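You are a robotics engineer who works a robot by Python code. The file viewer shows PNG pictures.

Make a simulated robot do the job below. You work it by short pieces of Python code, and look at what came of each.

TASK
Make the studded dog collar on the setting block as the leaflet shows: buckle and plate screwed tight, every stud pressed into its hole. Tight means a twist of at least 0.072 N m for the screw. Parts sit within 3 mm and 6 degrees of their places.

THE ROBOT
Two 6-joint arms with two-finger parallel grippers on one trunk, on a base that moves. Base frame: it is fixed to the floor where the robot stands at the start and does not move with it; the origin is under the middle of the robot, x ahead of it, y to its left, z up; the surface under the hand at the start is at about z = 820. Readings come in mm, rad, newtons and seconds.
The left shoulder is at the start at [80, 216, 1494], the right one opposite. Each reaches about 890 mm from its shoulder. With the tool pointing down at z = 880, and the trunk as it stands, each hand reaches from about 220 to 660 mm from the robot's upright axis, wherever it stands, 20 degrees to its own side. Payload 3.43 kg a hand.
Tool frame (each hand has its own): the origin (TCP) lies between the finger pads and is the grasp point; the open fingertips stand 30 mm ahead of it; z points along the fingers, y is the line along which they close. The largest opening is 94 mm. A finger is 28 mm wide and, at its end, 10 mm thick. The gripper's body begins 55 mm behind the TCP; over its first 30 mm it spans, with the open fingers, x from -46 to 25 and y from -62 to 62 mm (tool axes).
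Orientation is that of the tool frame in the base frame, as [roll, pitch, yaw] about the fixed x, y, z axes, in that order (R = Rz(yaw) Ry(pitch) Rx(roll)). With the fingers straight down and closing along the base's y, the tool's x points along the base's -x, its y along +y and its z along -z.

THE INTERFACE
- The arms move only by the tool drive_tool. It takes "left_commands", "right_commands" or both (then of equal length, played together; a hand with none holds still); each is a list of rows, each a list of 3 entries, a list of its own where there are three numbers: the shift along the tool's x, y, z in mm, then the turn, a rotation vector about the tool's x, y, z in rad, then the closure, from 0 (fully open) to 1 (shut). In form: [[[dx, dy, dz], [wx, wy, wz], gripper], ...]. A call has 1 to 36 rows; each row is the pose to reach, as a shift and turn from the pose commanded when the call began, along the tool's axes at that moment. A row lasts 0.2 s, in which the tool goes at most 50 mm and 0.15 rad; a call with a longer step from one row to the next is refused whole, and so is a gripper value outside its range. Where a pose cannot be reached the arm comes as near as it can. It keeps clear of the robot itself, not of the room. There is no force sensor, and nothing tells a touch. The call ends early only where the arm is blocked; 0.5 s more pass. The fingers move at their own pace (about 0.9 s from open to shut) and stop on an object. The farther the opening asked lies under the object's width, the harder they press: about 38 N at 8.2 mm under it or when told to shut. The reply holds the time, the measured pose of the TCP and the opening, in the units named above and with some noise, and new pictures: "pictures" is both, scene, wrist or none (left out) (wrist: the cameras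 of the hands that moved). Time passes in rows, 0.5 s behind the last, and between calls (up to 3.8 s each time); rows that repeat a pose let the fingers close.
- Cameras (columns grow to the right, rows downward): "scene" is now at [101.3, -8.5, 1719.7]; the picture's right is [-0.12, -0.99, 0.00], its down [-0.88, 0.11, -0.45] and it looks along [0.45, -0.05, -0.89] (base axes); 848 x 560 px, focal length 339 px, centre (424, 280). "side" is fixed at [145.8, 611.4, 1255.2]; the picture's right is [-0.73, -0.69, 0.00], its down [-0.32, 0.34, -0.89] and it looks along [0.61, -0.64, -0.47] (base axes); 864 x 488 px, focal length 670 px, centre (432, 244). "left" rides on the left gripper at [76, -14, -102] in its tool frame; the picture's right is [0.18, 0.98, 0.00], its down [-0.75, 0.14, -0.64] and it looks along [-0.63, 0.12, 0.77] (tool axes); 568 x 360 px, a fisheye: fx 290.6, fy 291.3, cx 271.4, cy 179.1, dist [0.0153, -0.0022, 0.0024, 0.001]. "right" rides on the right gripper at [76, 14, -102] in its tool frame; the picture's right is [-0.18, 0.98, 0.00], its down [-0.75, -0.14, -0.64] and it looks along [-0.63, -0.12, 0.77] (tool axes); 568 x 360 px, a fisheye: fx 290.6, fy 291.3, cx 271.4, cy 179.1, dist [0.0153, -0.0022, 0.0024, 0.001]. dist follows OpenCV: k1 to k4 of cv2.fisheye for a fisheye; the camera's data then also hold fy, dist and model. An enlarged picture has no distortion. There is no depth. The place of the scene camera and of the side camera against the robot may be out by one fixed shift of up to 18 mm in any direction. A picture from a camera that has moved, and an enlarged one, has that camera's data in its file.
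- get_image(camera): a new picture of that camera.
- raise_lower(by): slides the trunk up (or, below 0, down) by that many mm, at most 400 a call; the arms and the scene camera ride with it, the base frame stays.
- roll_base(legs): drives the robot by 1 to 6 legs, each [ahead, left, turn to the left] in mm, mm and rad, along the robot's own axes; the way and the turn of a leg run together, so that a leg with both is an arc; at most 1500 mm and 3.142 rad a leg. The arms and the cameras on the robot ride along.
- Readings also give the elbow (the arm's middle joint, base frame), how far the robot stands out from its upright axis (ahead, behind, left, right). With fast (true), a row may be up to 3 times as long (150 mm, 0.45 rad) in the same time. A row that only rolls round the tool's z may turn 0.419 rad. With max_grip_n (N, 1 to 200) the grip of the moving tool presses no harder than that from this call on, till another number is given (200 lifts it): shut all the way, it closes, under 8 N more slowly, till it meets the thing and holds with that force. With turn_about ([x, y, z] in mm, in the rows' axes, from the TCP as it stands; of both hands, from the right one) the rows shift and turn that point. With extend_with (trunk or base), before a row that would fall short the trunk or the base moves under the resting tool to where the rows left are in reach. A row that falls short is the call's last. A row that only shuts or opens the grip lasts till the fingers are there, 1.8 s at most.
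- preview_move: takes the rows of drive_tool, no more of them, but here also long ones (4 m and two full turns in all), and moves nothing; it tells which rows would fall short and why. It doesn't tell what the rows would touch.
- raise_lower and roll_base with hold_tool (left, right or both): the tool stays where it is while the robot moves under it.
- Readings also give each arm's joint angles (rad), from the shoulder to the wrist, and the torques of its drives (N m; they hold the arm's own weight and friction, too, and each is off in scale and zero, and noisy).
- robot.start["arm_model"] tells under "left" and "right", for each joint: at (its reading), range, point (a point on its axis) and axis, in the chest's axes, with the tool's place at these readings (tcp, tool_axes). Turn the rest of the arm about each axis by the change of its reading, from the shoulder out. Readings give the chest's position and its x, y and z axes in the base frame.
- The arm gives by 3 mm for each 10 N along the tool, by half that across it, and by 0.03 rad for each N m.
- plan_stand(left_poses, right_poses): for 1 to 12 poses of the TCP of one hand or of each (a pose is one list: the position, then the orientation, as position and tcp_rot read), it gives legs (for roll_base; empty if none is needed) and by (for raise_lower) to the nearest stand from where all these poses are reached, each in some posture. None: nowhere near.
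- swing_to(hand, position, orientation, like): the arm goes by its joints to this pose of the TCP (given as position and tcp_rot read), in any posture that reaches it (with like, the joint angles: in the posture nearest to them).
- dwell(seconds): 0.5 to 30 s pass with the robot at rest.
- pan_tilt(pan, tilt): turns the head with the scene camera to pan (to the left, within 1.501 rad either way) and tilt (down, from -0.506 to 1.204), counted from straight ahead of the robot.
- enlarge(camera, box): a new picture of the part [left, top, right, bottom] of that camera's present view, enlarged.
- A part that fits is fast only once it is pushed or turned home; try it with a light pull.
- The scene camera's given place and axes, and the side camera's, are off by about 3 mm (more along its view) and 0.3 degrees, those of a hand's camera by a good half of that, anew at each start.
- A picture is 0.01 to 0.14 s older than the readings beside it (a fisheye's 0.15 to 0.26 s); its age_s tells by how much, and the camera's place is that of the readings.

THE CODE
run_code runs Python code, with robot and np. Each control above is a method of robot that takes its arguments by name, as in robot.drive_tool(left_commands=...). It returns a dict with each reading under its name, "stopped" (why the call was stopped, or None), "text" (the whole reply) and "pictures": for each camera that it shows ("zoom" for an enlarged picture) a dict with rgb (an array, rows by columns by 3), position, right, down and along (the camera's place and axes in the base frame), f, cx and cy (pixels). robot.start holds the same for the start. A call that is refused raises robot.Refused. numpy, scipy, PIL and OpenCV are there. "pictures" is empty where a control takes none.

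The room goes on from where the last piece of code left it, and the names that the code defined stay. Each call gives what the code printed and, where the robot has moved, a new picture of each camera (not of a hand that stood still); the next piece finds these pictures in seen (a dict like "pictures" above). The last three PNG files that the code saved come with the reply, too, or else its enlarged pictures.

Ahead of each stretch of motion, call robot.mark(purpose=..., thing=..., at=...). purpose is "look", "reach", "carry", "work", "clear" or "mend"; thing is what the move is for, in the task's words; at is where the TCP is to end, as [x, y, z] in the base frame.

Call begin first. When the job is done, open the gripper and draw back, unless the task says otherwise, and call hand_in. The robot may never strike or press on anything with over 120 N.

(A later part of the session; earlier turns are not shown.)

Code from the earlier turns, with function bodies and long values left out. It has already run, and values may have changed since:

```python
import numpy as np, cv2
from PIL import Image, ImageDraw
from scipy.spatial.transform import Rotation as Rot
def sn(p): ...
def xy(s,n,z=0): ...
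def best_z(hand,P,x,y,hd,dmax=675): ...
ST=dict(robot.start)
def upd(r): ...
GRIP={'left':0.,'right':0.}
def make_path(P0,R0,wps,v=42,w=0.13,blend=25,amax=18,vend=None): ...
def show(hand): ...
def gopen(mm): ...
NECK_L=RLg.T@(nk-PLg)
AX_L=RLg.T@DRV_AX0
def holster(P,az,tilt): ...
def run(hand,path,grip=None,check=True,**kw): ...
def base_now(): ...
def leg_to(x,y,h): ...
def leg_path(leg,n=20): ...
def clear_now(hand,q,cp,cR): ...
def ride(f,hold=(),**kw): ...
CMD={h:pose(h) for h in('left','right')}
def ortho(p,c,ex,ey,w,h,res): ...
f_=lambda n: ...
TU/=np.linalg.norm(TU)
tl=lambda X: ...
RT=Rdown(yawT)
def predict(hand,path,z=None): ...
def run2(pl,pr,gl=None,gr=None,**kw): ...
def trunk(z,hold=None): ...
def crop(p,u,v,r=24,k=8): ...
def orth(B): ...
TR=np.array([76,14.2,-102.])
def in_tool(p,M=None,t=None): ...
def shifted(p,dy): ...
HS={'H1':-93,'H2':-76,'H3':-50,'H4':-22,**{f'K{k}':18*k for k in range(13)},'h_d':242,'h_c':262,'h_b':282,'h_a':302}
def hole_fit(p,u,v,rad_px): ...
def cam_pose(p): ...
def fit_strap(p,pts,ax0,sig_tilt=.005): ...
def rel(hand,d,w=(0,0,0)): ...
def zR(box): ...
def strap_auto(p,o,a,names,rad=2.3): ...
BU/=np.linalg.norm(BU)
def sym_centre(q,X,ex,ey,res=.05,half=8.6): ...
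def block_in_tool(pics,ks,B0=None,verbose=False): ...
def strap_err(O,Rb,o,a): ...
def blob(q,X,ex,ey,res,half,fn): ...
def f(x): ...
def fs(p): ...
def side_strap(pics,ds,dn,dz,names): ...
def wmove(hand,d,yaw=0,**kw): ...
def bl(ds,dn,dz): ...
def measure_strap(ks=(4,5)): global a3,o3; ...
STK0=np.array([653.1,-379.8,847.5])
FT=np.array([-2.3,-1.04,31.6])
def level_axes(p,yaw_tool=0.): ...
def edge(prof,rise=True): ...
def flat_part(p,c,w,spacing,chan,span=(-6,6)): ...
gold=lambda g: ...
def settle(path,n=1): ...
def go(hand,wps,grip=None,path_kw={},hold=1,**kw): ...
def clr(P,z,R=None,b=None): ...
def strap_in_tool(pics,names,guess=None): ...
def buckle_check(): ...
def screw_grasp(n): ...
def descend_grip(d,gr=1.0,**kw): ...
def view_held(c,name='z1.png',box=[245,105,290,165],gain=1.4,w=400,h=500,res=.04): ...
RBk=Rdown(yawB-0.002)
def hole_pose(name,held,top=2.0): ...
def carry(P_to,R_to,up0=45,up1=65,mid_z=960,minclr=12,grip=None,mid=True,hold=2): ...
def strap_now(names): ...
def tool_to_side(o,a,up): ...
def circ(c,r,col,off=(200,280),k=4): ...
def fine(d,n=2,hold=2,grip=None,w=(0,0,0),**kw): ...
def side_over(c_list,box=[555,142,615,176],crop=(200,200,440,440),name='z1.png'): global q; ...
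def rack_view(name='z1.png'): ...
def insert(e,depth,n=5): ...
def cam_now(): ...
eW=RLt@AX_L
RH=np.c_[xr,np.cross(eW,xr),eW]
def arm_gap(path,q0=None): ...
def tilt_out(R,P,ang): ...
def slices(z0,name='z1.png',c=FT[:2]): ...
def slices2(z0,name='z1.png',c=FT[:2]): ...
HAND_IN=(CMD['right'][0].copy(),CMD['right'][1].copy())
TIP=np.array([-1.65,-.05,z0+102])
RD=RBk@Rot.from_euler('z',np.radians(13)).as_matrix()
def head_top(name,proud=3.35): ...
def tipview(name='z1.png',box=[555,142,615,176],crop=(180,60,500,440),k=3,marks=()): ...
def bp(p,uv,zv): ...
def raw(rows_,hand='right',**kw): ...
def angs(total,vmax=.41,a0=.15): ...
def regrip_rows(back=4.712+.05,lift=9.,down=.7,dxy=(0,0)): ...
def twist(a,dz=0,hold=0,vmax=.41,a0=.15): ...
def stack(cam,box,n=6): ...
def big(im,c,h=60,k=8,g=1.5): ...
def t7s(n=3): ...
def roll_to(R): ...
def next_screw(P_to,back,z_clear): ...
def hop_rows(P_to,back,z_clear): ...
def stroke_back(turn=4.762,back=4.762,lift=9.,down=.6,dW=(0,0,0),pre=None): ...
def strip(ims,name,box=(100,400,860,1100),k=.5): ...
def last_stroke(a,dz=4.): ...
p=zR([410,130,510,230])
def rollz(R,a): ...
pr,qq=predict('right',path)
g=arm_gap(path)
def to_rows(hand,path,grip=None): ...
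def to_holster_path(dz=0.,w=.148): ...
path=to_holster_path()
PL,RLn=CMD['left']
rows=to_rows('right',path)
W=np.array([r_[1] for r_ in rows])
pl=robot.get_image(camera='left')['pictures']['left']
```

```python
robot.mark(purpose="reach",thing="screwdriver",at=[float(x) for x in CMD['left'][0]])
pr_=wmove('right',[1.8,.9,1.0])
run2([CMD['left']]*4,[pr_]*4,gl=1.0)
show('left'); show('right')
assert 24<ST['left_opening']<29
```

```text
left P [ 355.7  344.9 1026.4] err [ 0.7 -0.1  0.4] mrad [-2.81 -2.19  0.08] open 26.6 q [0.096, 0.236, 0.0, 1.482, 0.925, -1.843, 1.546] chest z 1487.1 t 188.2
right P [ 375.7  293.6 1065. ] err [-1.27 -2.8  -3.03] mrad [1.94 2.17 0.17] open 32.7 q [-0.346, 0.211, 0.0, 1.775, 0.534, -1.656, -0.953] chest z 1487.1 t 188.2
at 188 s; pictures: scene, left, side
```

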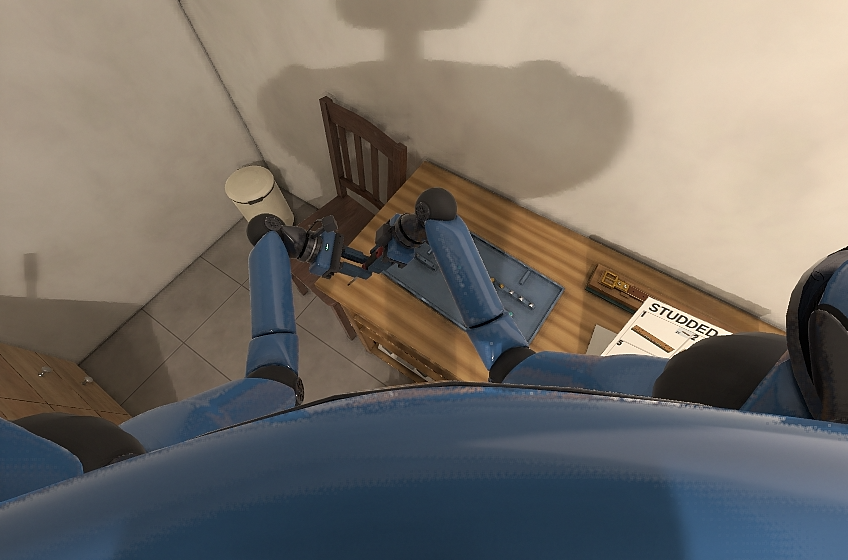

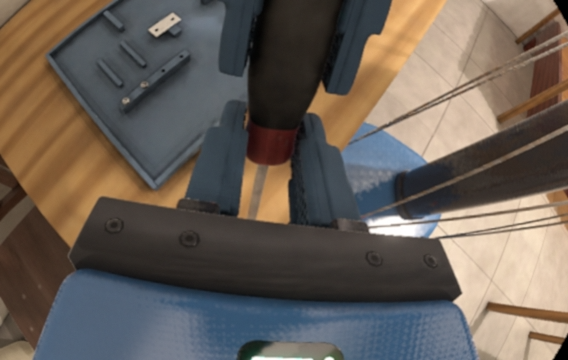

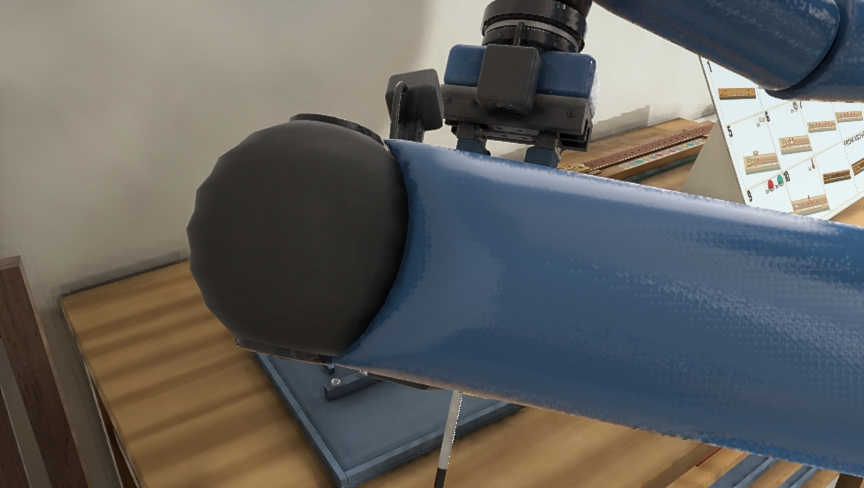

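```python
PLC=np.array([581.35,185.35,835.0])
Pg=PLC-RT@np.array([FT[0],FT[1],FT[2]-2])      # fingertips 2 mm under the plate's top
print(Pg,best_z('right',Pg,*base_now(),678))
HAND_OUT=(CMD['right'][0].copy(),RH)
Ph=Pg+[0,0,16+24]
P=CMD['right'][0]
wps=[(P-72*eW,RH),(P-85*eW+[55,-40,-25],RH),(Ph+[0,0,55],RT),(Ph,RT)]
path=make_path(*CMD['right'],wps,blend=22,amax=16,vend=9)
g=arm_gap(path)
for (P_,R_),gg in zip(path,g): print(P_.round(),gg)
path=[CMD['right']]+path
gr=[gopen(52)]*8+[gopen(30)]*(len(path)-8)
print(robot.preview_move(right_commands=to_rows('right',path,gr))['text'])
```

```text
[579.77 183.38 864.6 ] (np.float64(1483.4085824883107), np.float64(537.07211532439))
[ 379.  291. 1077.] (-36, 279, -1.68, -0.94, 0.0)
[ 385.  277. 1098.] (-28, 276, -1.75, -0.93, 0.0)
[ 400.  253. 1123.] (8, 269, -1.85, -0.94, 0.0)
[ 429.  228. 1118.] (35, 258, -1.88, -1.02, 0.0)
[ 459.  209. 1102.] (63, 251, -1.88, -1.06, 0.0)
[ 477.  205. 1081.] (79, 252, -1.85, -1.02, 0.0)
[ 495.  202. 1059.] (99, 253, -1.82, -0.98, 0.0)
[ 513.  198. 1038.] (105, 254, -1.78, -0.93, 0.0)
[ 532.  194. 1017.] (107, 256, -1.74, -0.87, 0.0)
[550. 190. 995.] (114, 259, -1.69, -0.81, 0.0)
[568. 186. 974.] (125, 264, -1.63, -0.73, 0.0)
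[579. 184. 948.] (137, 269, -1.54, -0.68, 0.0)
[580. 183. 925.] (144, 271, -1.46, -0.68, 0.0)
[580. 183. 911.] (149, 273, -1.4, -0.68, 0.0)
[580. 183. 905.] (151, 274, -1.37, -0.68, 0.0)
every row is in reach
at 188 s; pictures: scene, side
```

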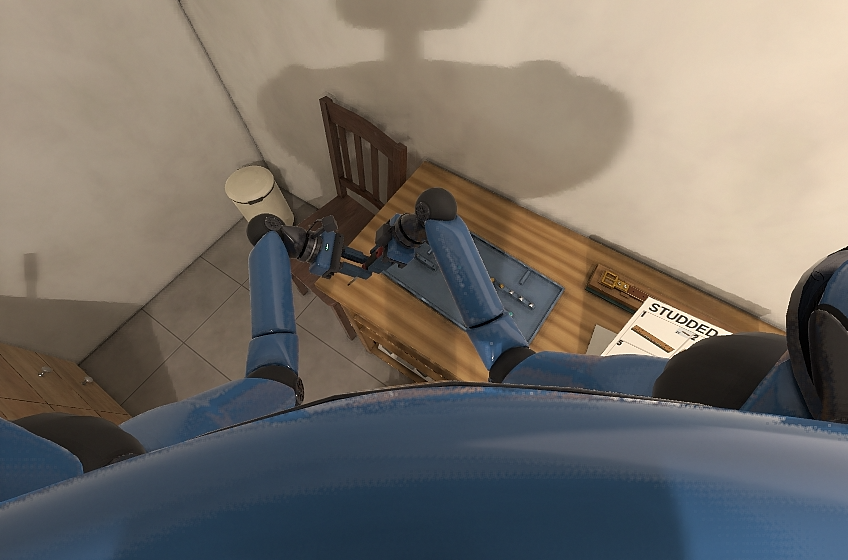

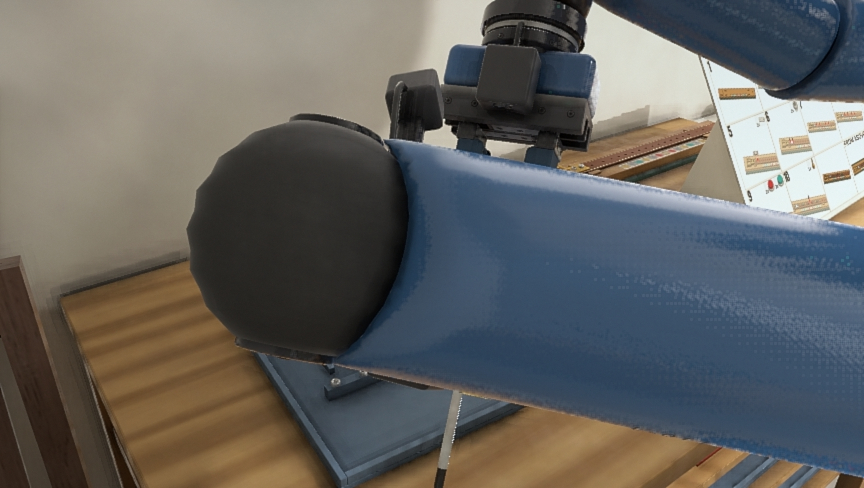

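```python
Ppl=STK0-36*BU+[0,0,2]-RBk@np.array([FT[0],FT[1],FT[2]-2])
print(Ppl,[(z,clr(Ppl,z,RBk)) for z in(1488,1484,1480,1476)])
for nm in('H3','H4'):
    Ps=STK0+HS[nm]*BU+[0,0,-1.7]-RBk@np.array([-7.3,-1,39]); print(nm,Ps,[(z,clr(Ps,z,RBk)) for z in(1488,1484,1480,1476)])
t=lambda P,R:robot.preview_move(right_commands=to_rows('right',path+[(P,R)],gopen(30)))['text']
print(t(Pg-[0,0,2],RT)); print(t(Ppl-[0,0,2],RBk))
for k in (2,3):
    Pk=np.array([521,216.9,870])-30*k*TU; print(k,Pk,best_z('right',Pk,*base_now(),678))
```

```text
[ 657.92 -346.43  879.1 ] [(1488, (28, np.float64(0.34), np.float64(0.0))), (1484, (24, np.float64(0.43), np.float64(0.0))), (1480, (20, np.float64(0.48), np.float64(0.0))), (1476, (16, np.float64(0.53), np.float64(0.0)))]
H3 [ 659.51 -337.57  884.8 ] [(1488, (26, np.float64(0.49), np.float64(0.0))), (1484, (22, np.float64(0.53), np.float64(0.0))), (1480, (18, np.float64(0.57), np.float64(0.0))), (1476, (14, np.float64(0.61), np.float64(0.0)))]
H4 [ 654.65 -365.15  884.8 ] [(1488, (32, np.float64(0.33), np.float64(0.0))), (1484, (28, np.float64(0.42), np.float64(0.0))), (1480, (24, np.float64(0.48), np.float64(0.0))), (1476, (21, np.float64(0.53), np.float64(0.0)))]
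every row is in reach
every row is in reach
2 [536.04 274.98 870.  ] (np.float64(1448.9689789223598), np.float64(565.5362082163861))
3 [543.57 304.03 870.  ] (np.float64(1405.4256725678551), np.float64(592.032832626773))
at 188 s; pictures: scene, side
```

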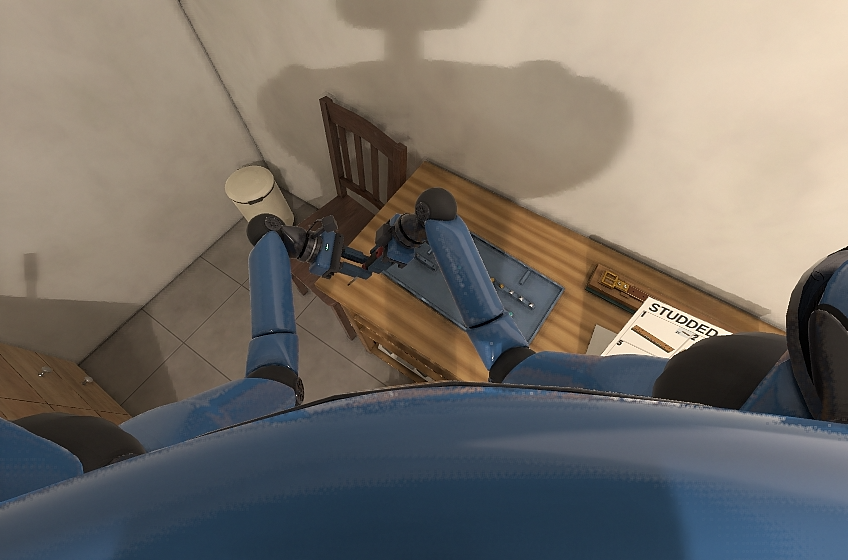

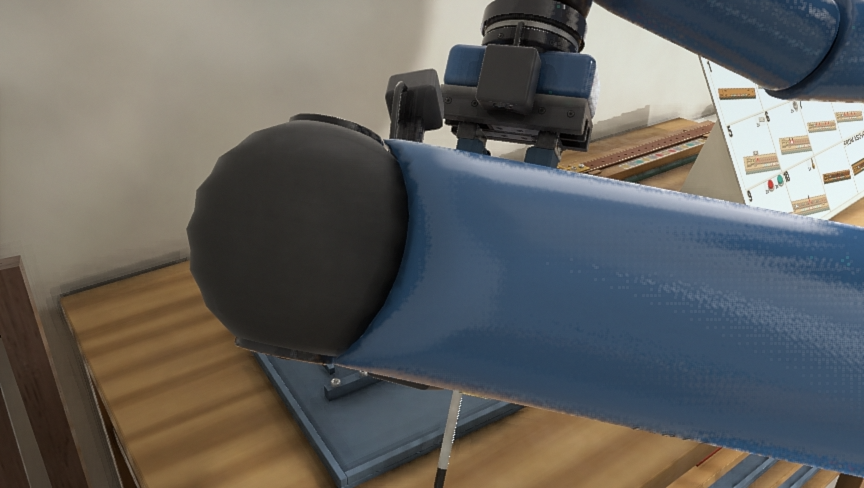

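```python
Ph=Pg+[0,0,14+8]
wps=[(P-72*eW,RH),(P-85*eW+[55,-40,-25],RH),(Ph+[0,0,55],RT),(Ph,RT)]
path=make_path(*CMD['right'],wps,blend=22,amax=16,vend=9)
robot.mark(purpose="reach",thing="plate",at=[float(x) for x in Pg])
path=[CMD['right']]+path
run('right',path,[gopen(52)]*6+[gopen(30)]*(len(path)-6))
trunk(1480); show('right'); show('left')
p=zR([205,50,335,190]); Image.fromarray(p['rgb']).save('z1.png')
```

```text
trunk 1480.0 t 193.1
right P [580.7 183.4 876.6] err [ 0.93  0.02 -2.  ] mrad [-2.84 -2.98  0.23] open 29.8 q [-0.113, 0.623, 0.0, 0.66, -0.002, -1.283, -0.689] chest z 1479.9 t 193.1
left P [ 355.   346.  1019.1] err [0.  1.  1.1] mrad [-3.05 -1.61 -4.71] open 26.6 q [0.096, 0.236, 0.0, 1.475, 0.925, -1.84, 1.539] chest z 1479.9 t 193.1
at 193 s; pictures: scene, right, left, side, z1.png
```

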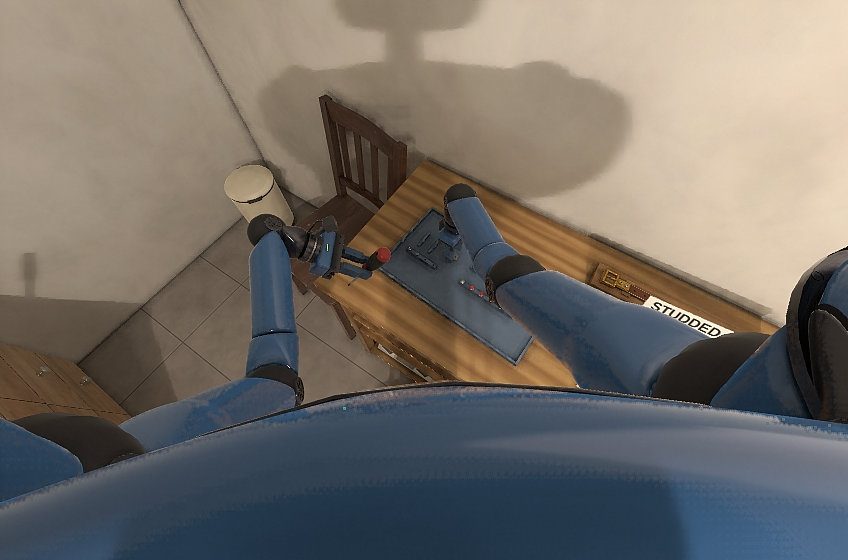

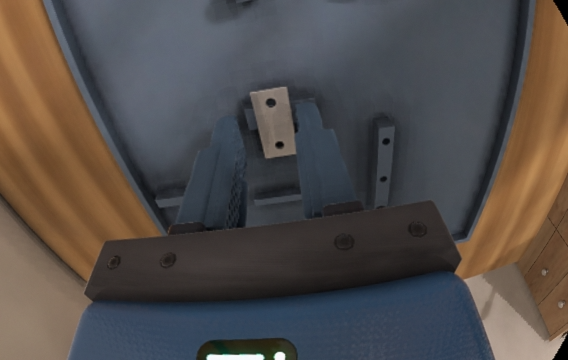

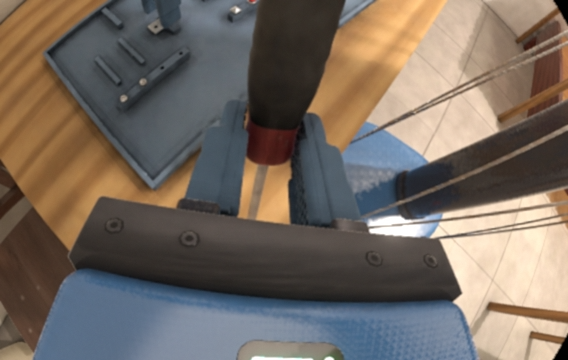

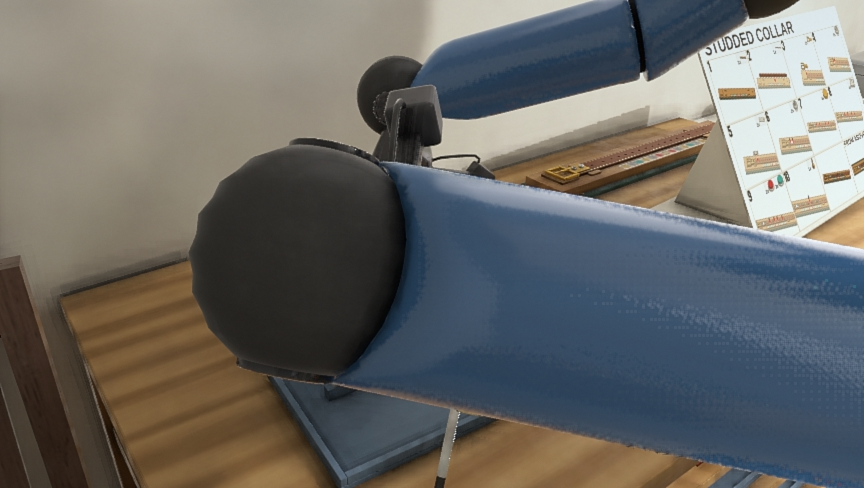

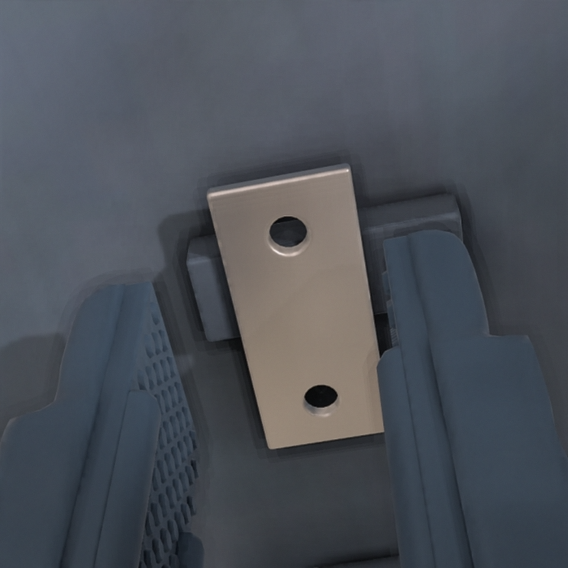

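```python
def plate_fit(p,c,name='z1.png',res=.04):
    q=in_tool(p); ex,ey,up=level_axes(p); c=np.array(c,float)
    for it in range(3):
        im=ortho(q,c,ey,-ex,900,1400,res); m=im[...,0].astype(np.float32)
        ref=np.median(m[640:760,380:520]); mask=(m<ref*.5).astype(np.uint8); k,lab,stt,cen=cv2.connectedComponentsWithStats(mask)
        hs=[i for i in range(1,k) if 4000<stt[i,4]<22000 and abs(cen[i][0]-450)<160 and 95<stt[i,2]<175]
        hs=sorted(hs,key=lambda i:abs(cen[i][1]-700))[:2]; hs=sorted(hs,key=lambda i:cen[i][1]); e=[]
        for i in hs:
            pts=np.argwhere(lab==i); top=pts[:,0].min(); rows=pts[pts[:,0]<top+4]; col=int(round(rows[:,1].mean()))
            e.append((cen[i][0]+.5,edge(m[top-20:top+20,col-4:col+5].mean(1))+top-20+2.72/res))
        e=np.array(e); X=[c+ey*(u-450)*res-ex*(v-700)*res for u,v in e]
        sc=28/np.linalg.norm(X[0]-X[1]); X=[TR+(x-TR)*sc for x in X]; c=(X[0]+X[1])/2
    d=(X[0]-X[1])/28; print('plate',c,'dir',d,'hole widths',[stt[i,2]*res for i in hs])
    if name:
        im=im.copy()
        for u,v in e: cv2.circle(im,(int(u),int(v)),int(2.72/res),(0,255,0),1)
        cv2.rectangle(im,(200,150),(700,1250),(0,255,0),1); Image.fromarray(im).save(name)
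    return c,d
Pc,Rc=cam_now()
p=stack('right',[235,75,315,170],3)
c,d=plate_fit(p,Rc.T@(PLC-Pc)); print(Pc+Rc@c, level_axes(p)[2])
```

```text
cam - cmd (tool) [-0.03 -2.02  0.43] turn [ 2.65  3.53 -3.51]
plate [-4.19  1.67 41.97] dir [1. 0. 0.] hole widths [np.float64(5.24), np.float64(5.2)]
[581.22 187.21 836.18] [ 0. -0. -1.]
at 193 s; pictures: z1.png
```

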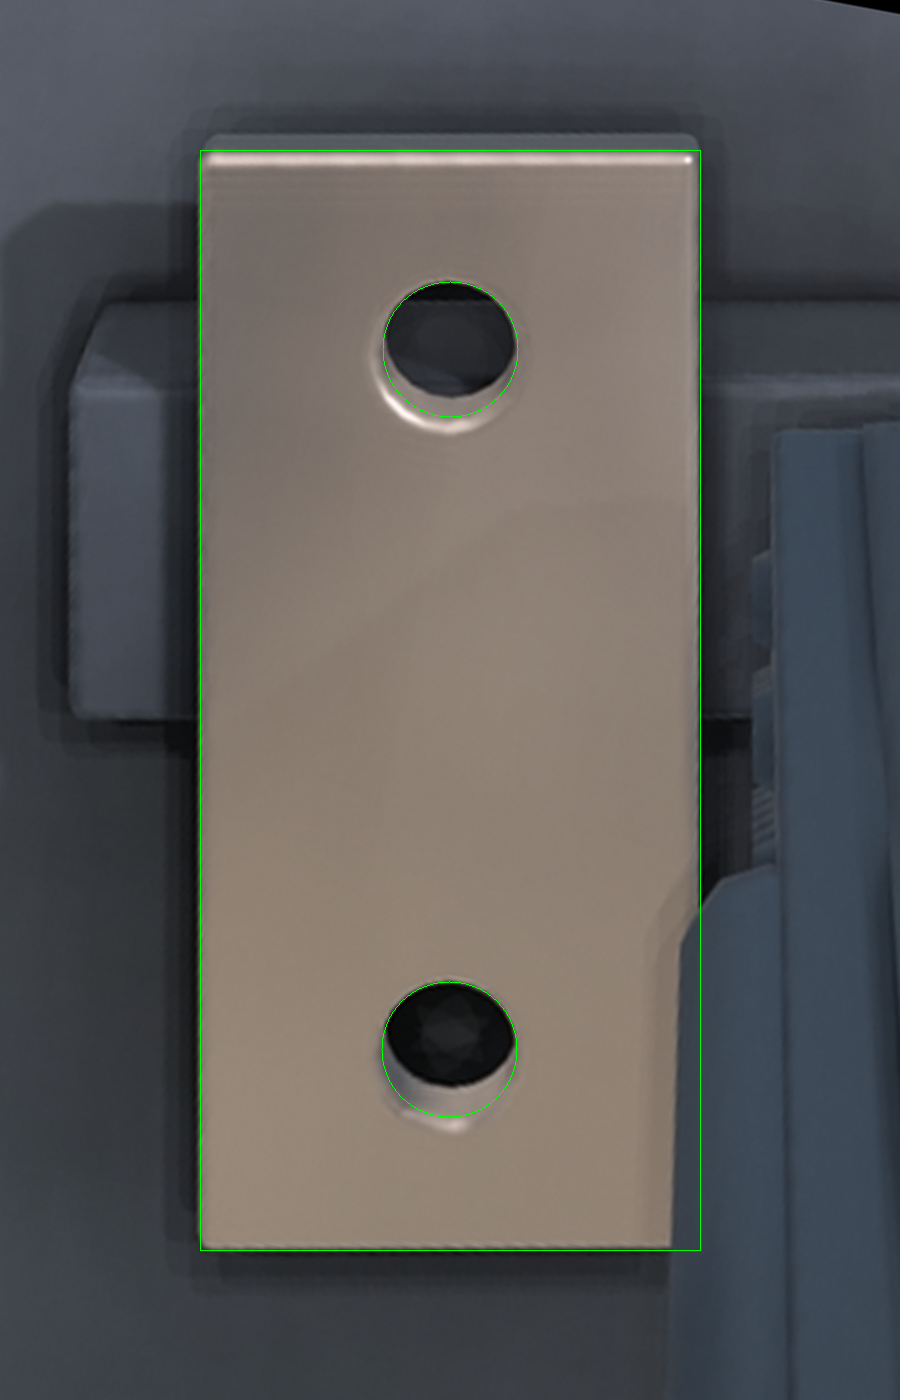

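```python
dd=np.array([c[0]-FT[0],c[1]-FT[1],c[2]+2.5-FT[2]+.3]); print(dd)
pth=make_path(*CMD['right'],[rel('right',[dd[0],dd[1],dd[2]*.4]),rel('right',dd)],v=8,amax=5,blend=3,vend=3)
print(len(pth))
run('right',settle(pth,1),gopen(25.5)); show('right'); print(ST['right_joint torques'])
p=stack('right',[235,85,315,185],2)
c,d=plate_fit(p,c-dd)
```

```text
[-1.89  2.71 13.17]
4
right P [578.6 187.  863.3] err [ 0.98  1.11 -2.13] mrad [-2.76  1.32  2.23] open 25.6 q [-0.12, 0.665, 0.0, 0.536, -0.002, -1.201, -0.682] chest z 1480.9 t 194.2
[0.74, 16.12, 1.66, 6.85, -0.03, 0.03, -0.1]
plate [-2.1  -2.04 29.64] dir [1. 0. 0.] hole widths [np.float64(5.16), np.float64(5.12)]
at 194 s; pictures: scene, right, side, z1.png
```

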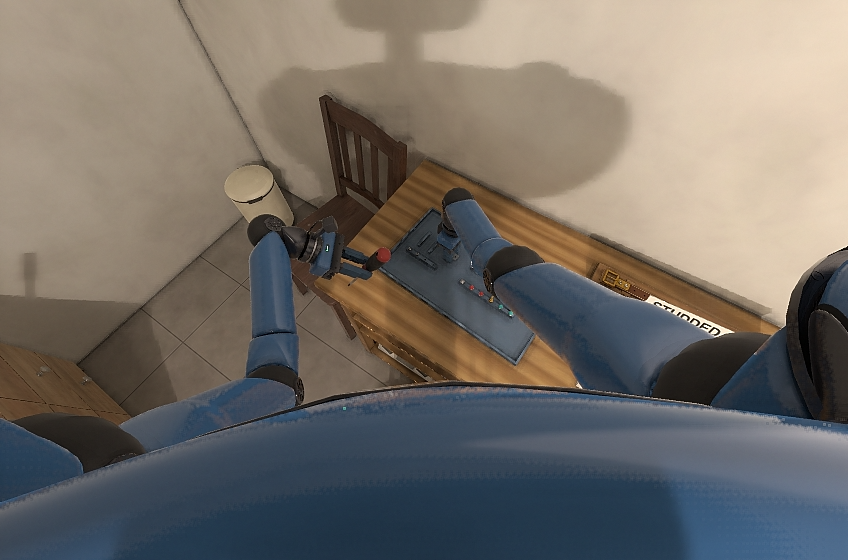

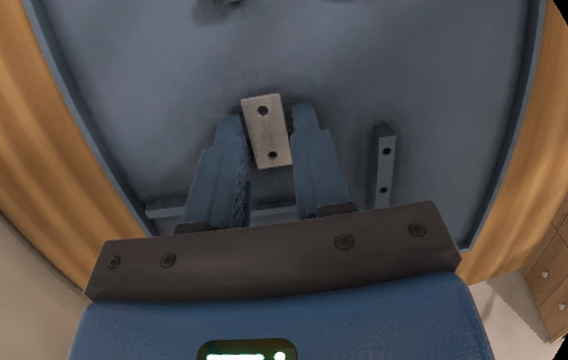

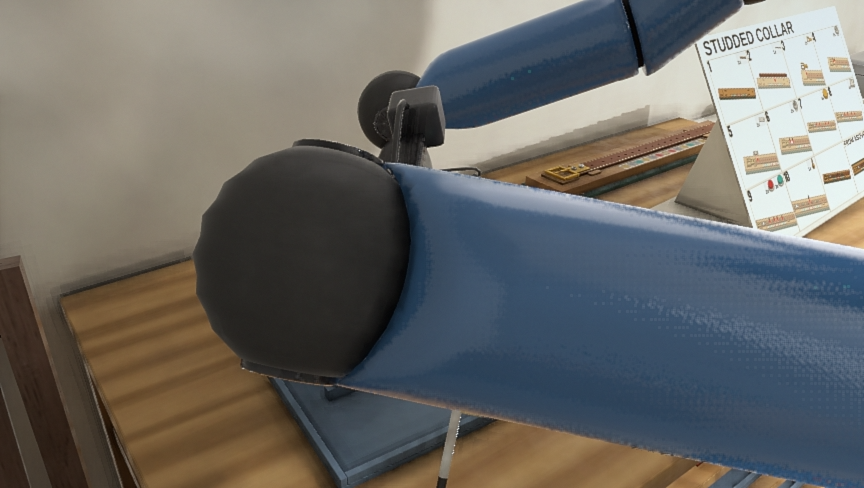

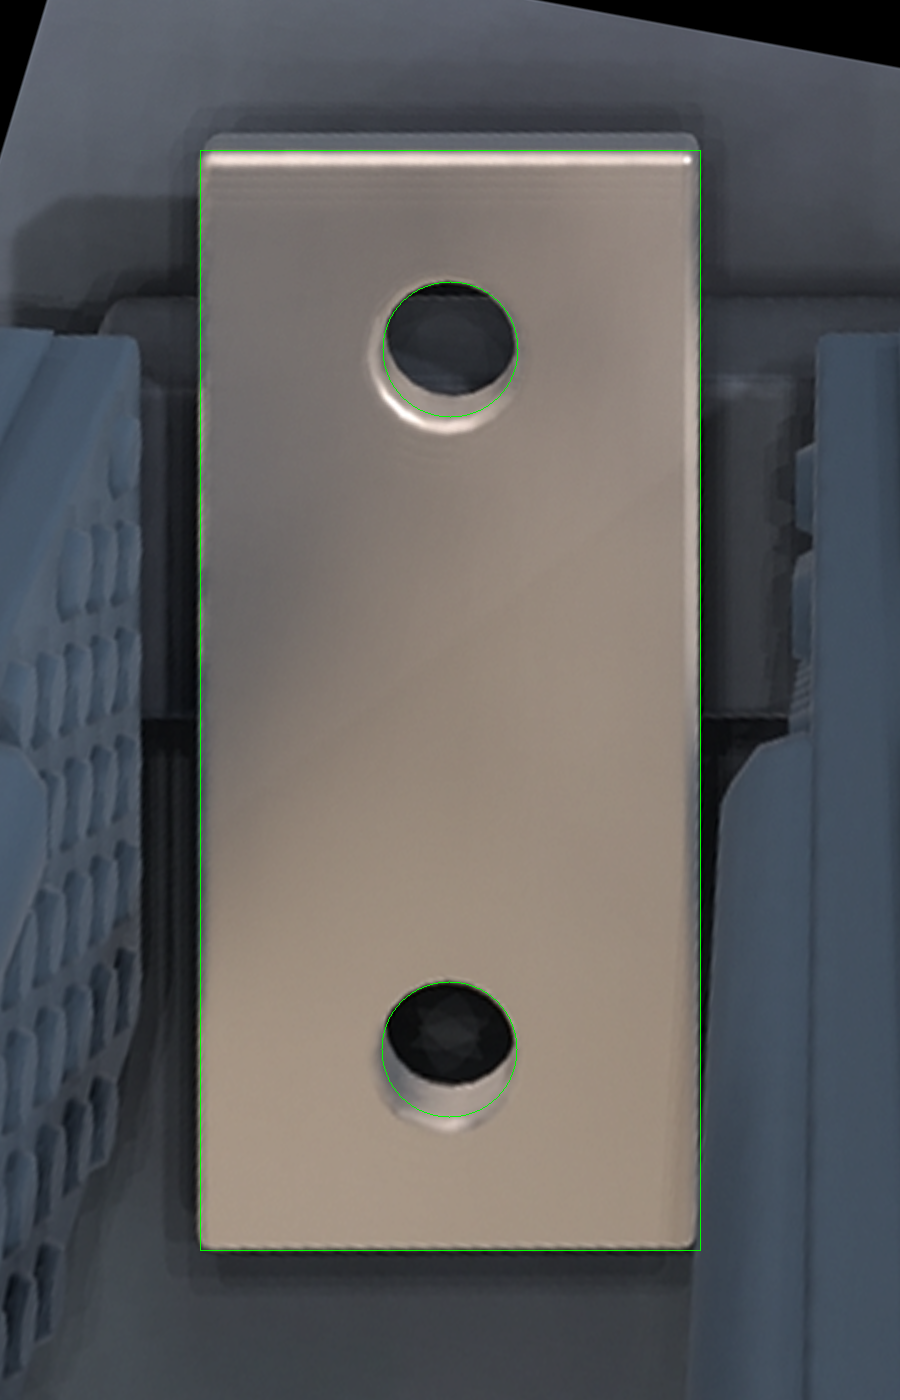

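```python
run('right',[CMD['right']],1.0); show('right')
assert 18<ST['right_opening']<21
p=stack('right',[235,85,315,185],2)
cP,dP=plate_fit(p,c)
o_s=STK0.copy()
Ppl=STK0-36*BU+[0,0,2]-RBk@cP; print(Ppl)
robot.mark(purpose="carry",thing="plate",at=[float(x) for x in Ppl])
carry(Ppl+[0,0,13],RBk,up0=50,up1=55,mid_z=955,hold=3)
upd(robot.dwell(seconds=.5))
p=stack('right',[235,85,315,185],2)
cP,dP=plate_fit(p,cP)
pa=zR([150,0,400,230]); Image.fromarray(pa['rgb']).save('z2.png')
```

```text
right P [577.6 187.4 863.5] err [-0.02  1.51 -1.93] mrad [-2.76  1.32  2.23] open 19.2 q [-0.12, 0.675, 0.0, 0.517, -0.002, -1.194, -0.682] chest z 1480.9 t 195.0
plate [-1.5  -1.03 29.66] dir [1. 0. 0.] hole widths [np.float64(5.16), np.float64(5.16)]
[ 658.07 -345.65  879.16]
19 rows; clearance 20 ik 0.0
right P [ 658.1 -345.8  891.8] err [ 0.03 -0.15 -0.36] mrad [ 0.28  1.57 -4.76] open 19.2 q [0.915, 0.698, 0.0, 0.572, 0.0, -1.272, -1.787] chest z 1479.7 t 199.3
plate [-1.57 -1.   29.75] dir [1. 0. 0.] hole widths [np.float64(5.2), np.float64(5.12)]
at 200 s; pictures: scene, right, side, z1.png, z2.png
```

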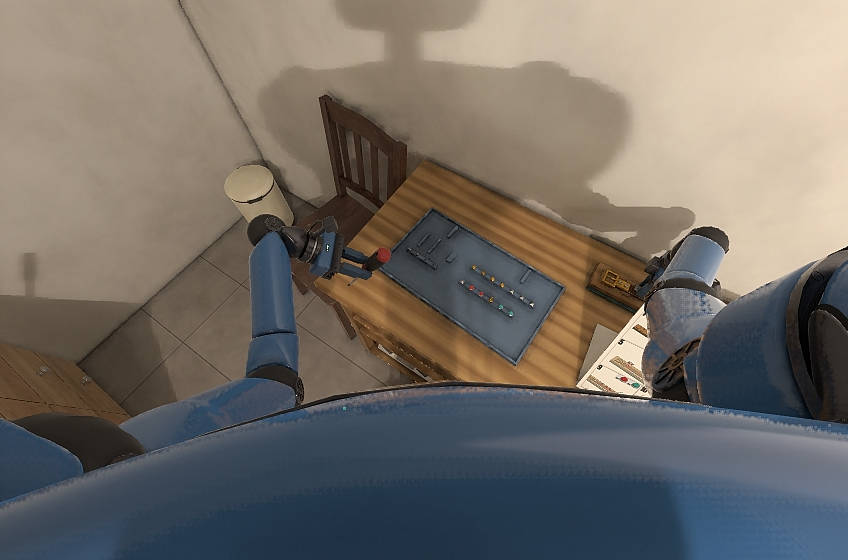

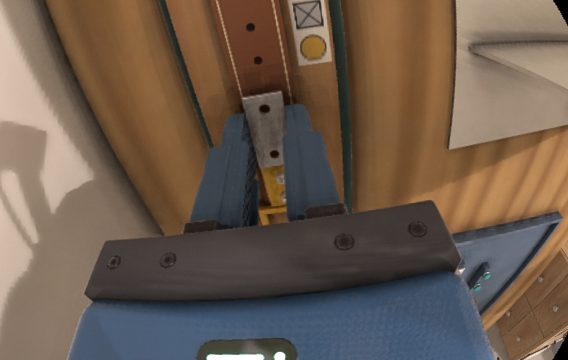

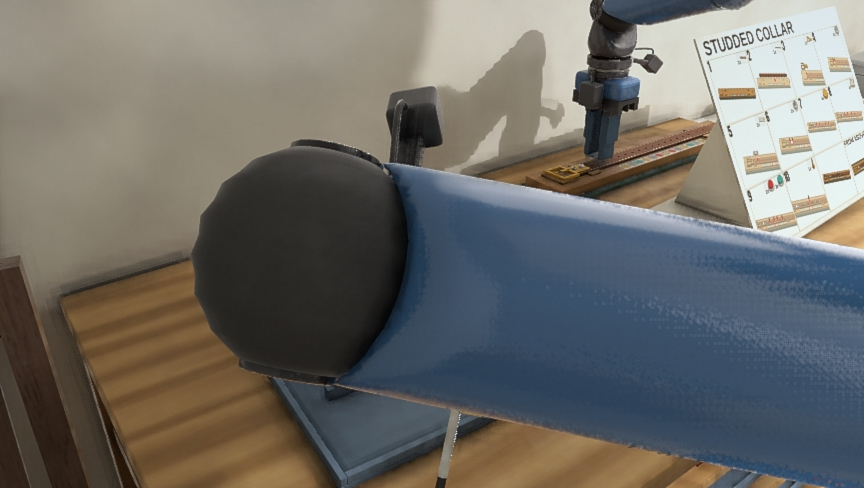

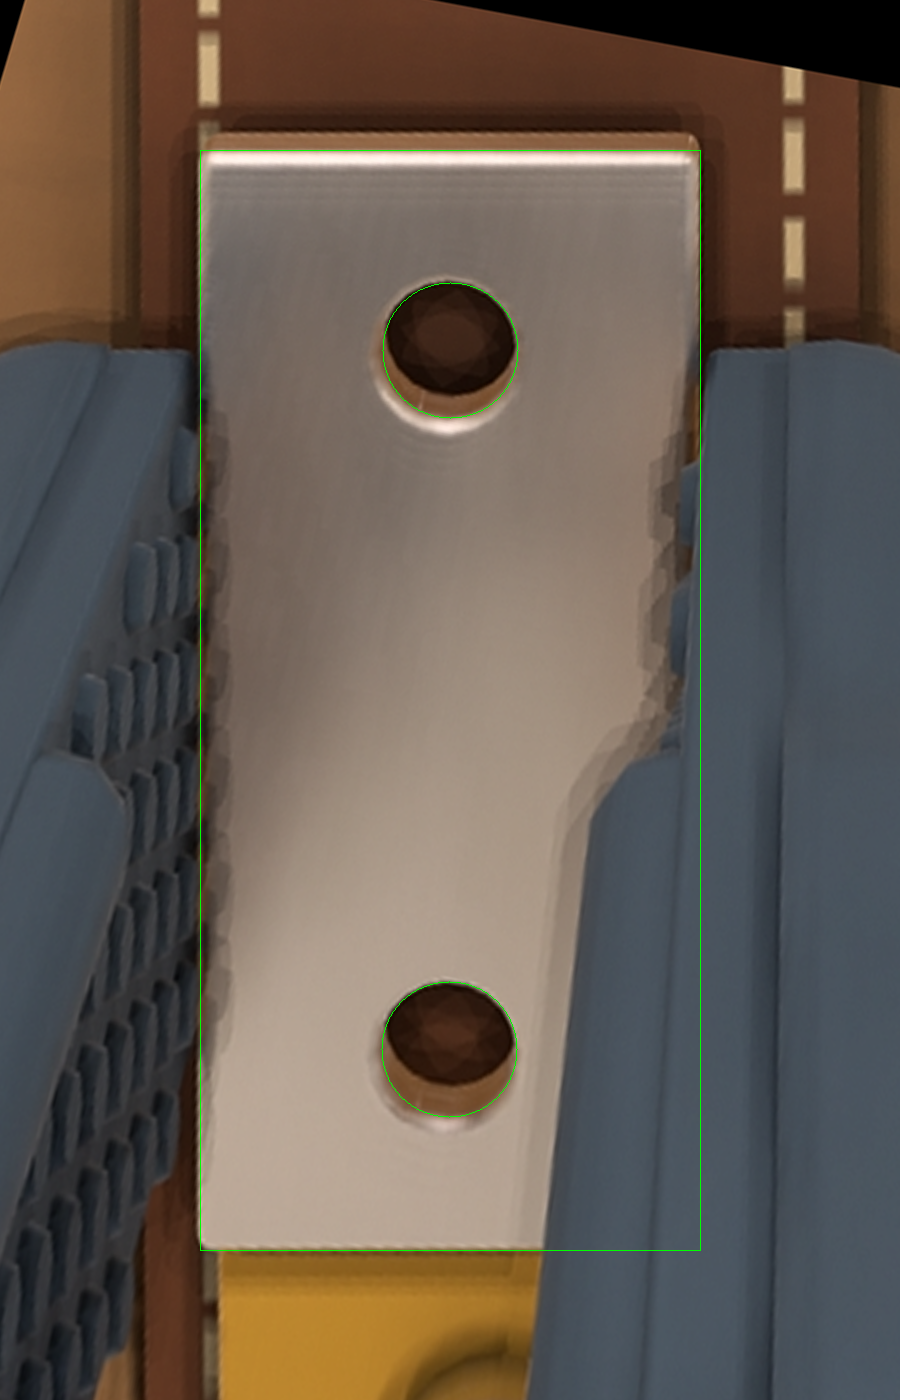

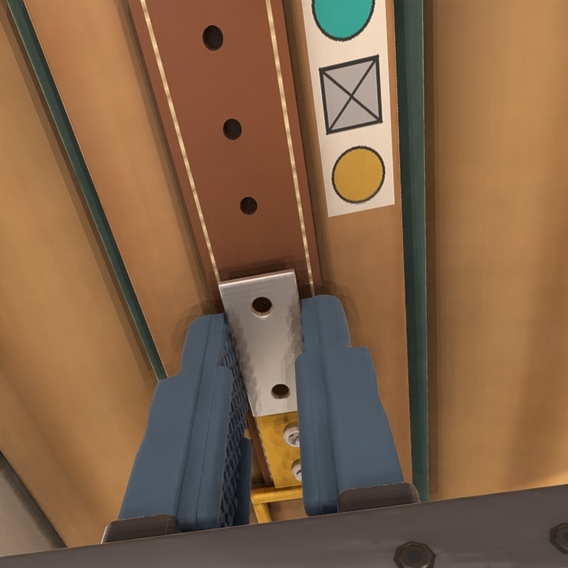

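```python
def plate_err():
    o,a,up=strap_now(['K0','K1','K2']); tg=o-36*a+2*up; e=tg-cP; print('err',e,'yaw mrad',(a[1]-dP[1])*1000,'up',up*1000); return e,a[1]-dP[1]
e,yw=plate_err()
fine([e[0],e[1],e[2]-3],n=3,hold=3,w=(0,0,yw))
e,yw=plate_err()
```

```text
holes ['K0', 'K1', 'K0', 'K1', 'K2'] rms 0.047 turn [-2.4  0.2] K0 world [ 653.14 -379.61  846.8 ]
err [-0.71  0.56 13.12] yaw mrad -4.607998137307186 up [    1.38     1.66 -1000.  ]
right P [ 658.1 -346.   881.9] err [ 0.46 -1.15 -0.14] mrad [-0.71  1.74 -4.37] open 19.2 q [0.913, 0.74, 0.0, 0.456, 0.0, -1.197, -1.794] chest z 1479.7 t 201.1
[0.45, 18.22, 1.79, 7.4, -0.08, -0.15, -0.05]
holes ['K0', 'K1', 'K0', 'K1', 'K2'] rms 0.053 turn [-2.19 -0.19] K0 world [ 653.31 -378.23  847.58]
err [-0.09  0.53  2.6 ] yaw mrad 4.053114650430395 up [    0.43     1.96 -1000.  ]
at 201 s; pictures: scene, right, side, 661_zoom.png, 664_zoom.png, 665_zoom.png
```

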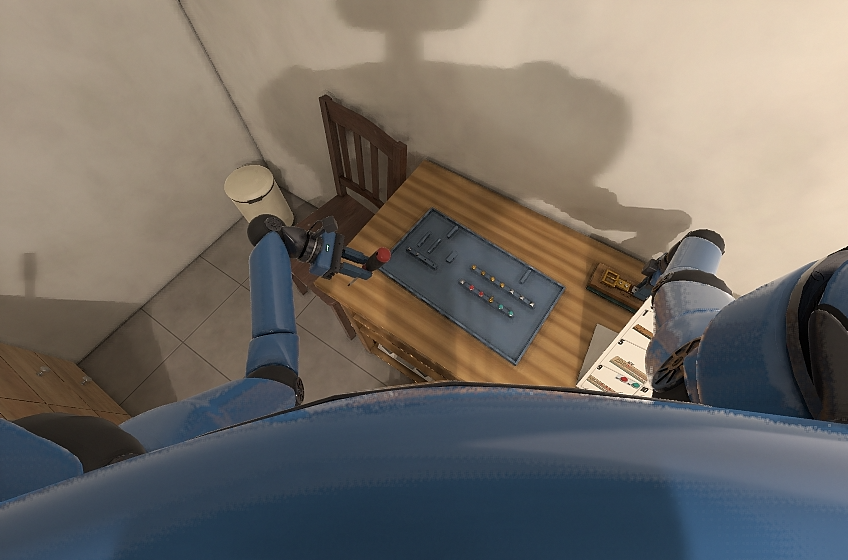

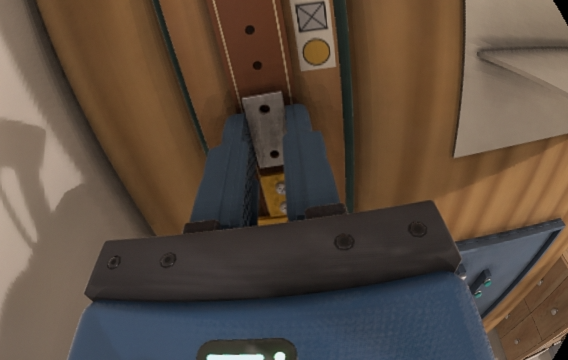

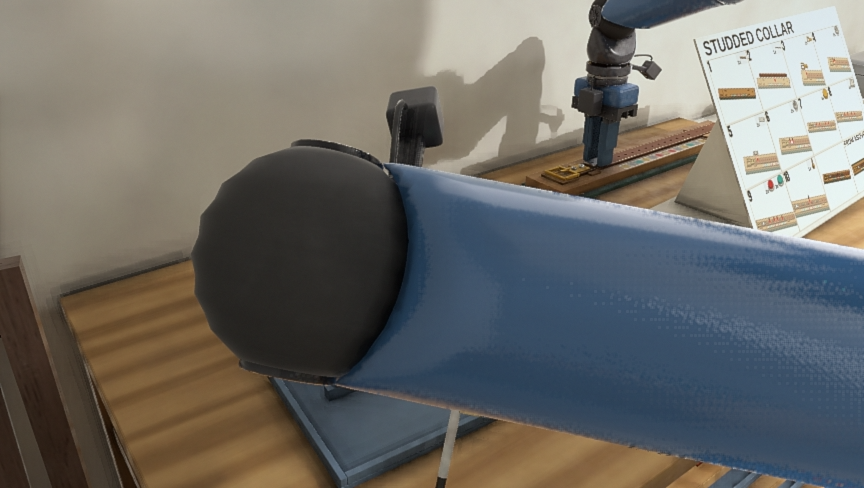

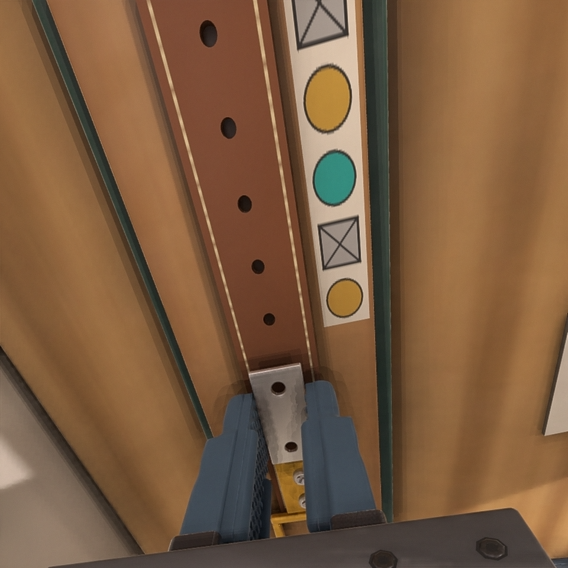

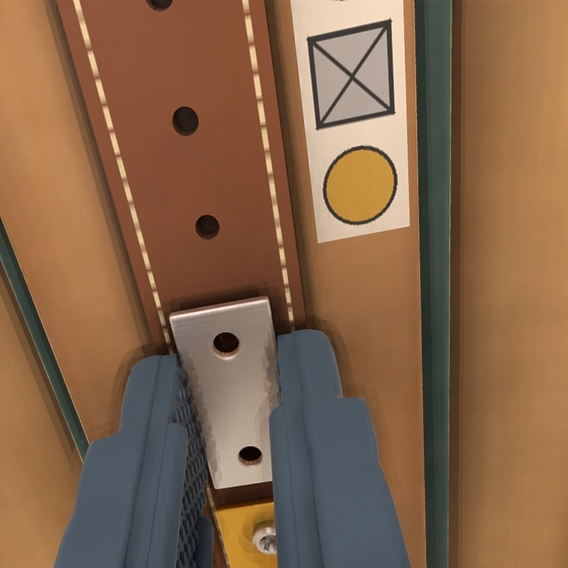

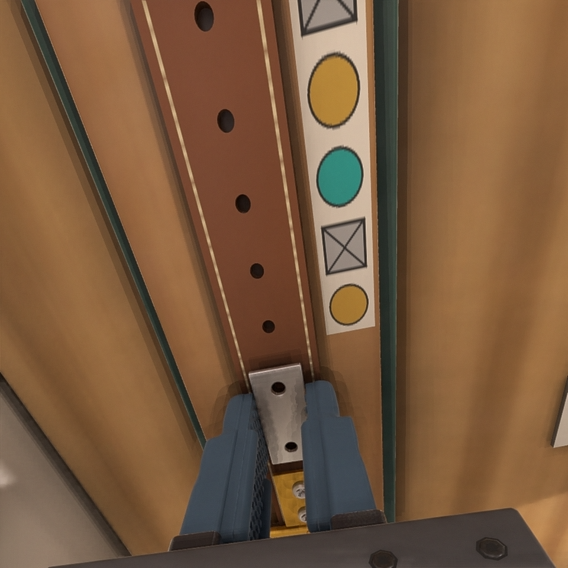

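```python
fine([e[0],e[1],e[2]+.5],n=2,hold=2)
e,yw=plate_err()
p=stack('right',[235,85,315,185],2); plate_fit(p,cP)
```

```text
right P [ 657.7 -344.5  879.7] err [0.57 0.17 0.76] mrad [-1.09 -0.41 -4.37] open 19.1 q [0.913, 0.747, 0.0, 0.431, 0.002, -1.178, -1.794] chest z 1480.6 t 202.0
[0.86, 17.36, 1.74, 6.31, -0.21, 0.07, -0.08]
holes ['K0', 'K1', 'K0', 'K1', 'K2'] rms 0.051 turn [-2.29  0.14] K0 world [ 651.91 -379.93  847.13]
err [ 0.29 -0.37  0.08] yaw mrad 4.233660456980044 up [    0.25     2.17 -1000.  ]
plate [-1.49 -0.97 29.6 ] dir [1. 0. 0.] hole widths [np.float64(5.24), np.float64(5.16)]
at 202 s; pictures: scene, side, z1.png
```

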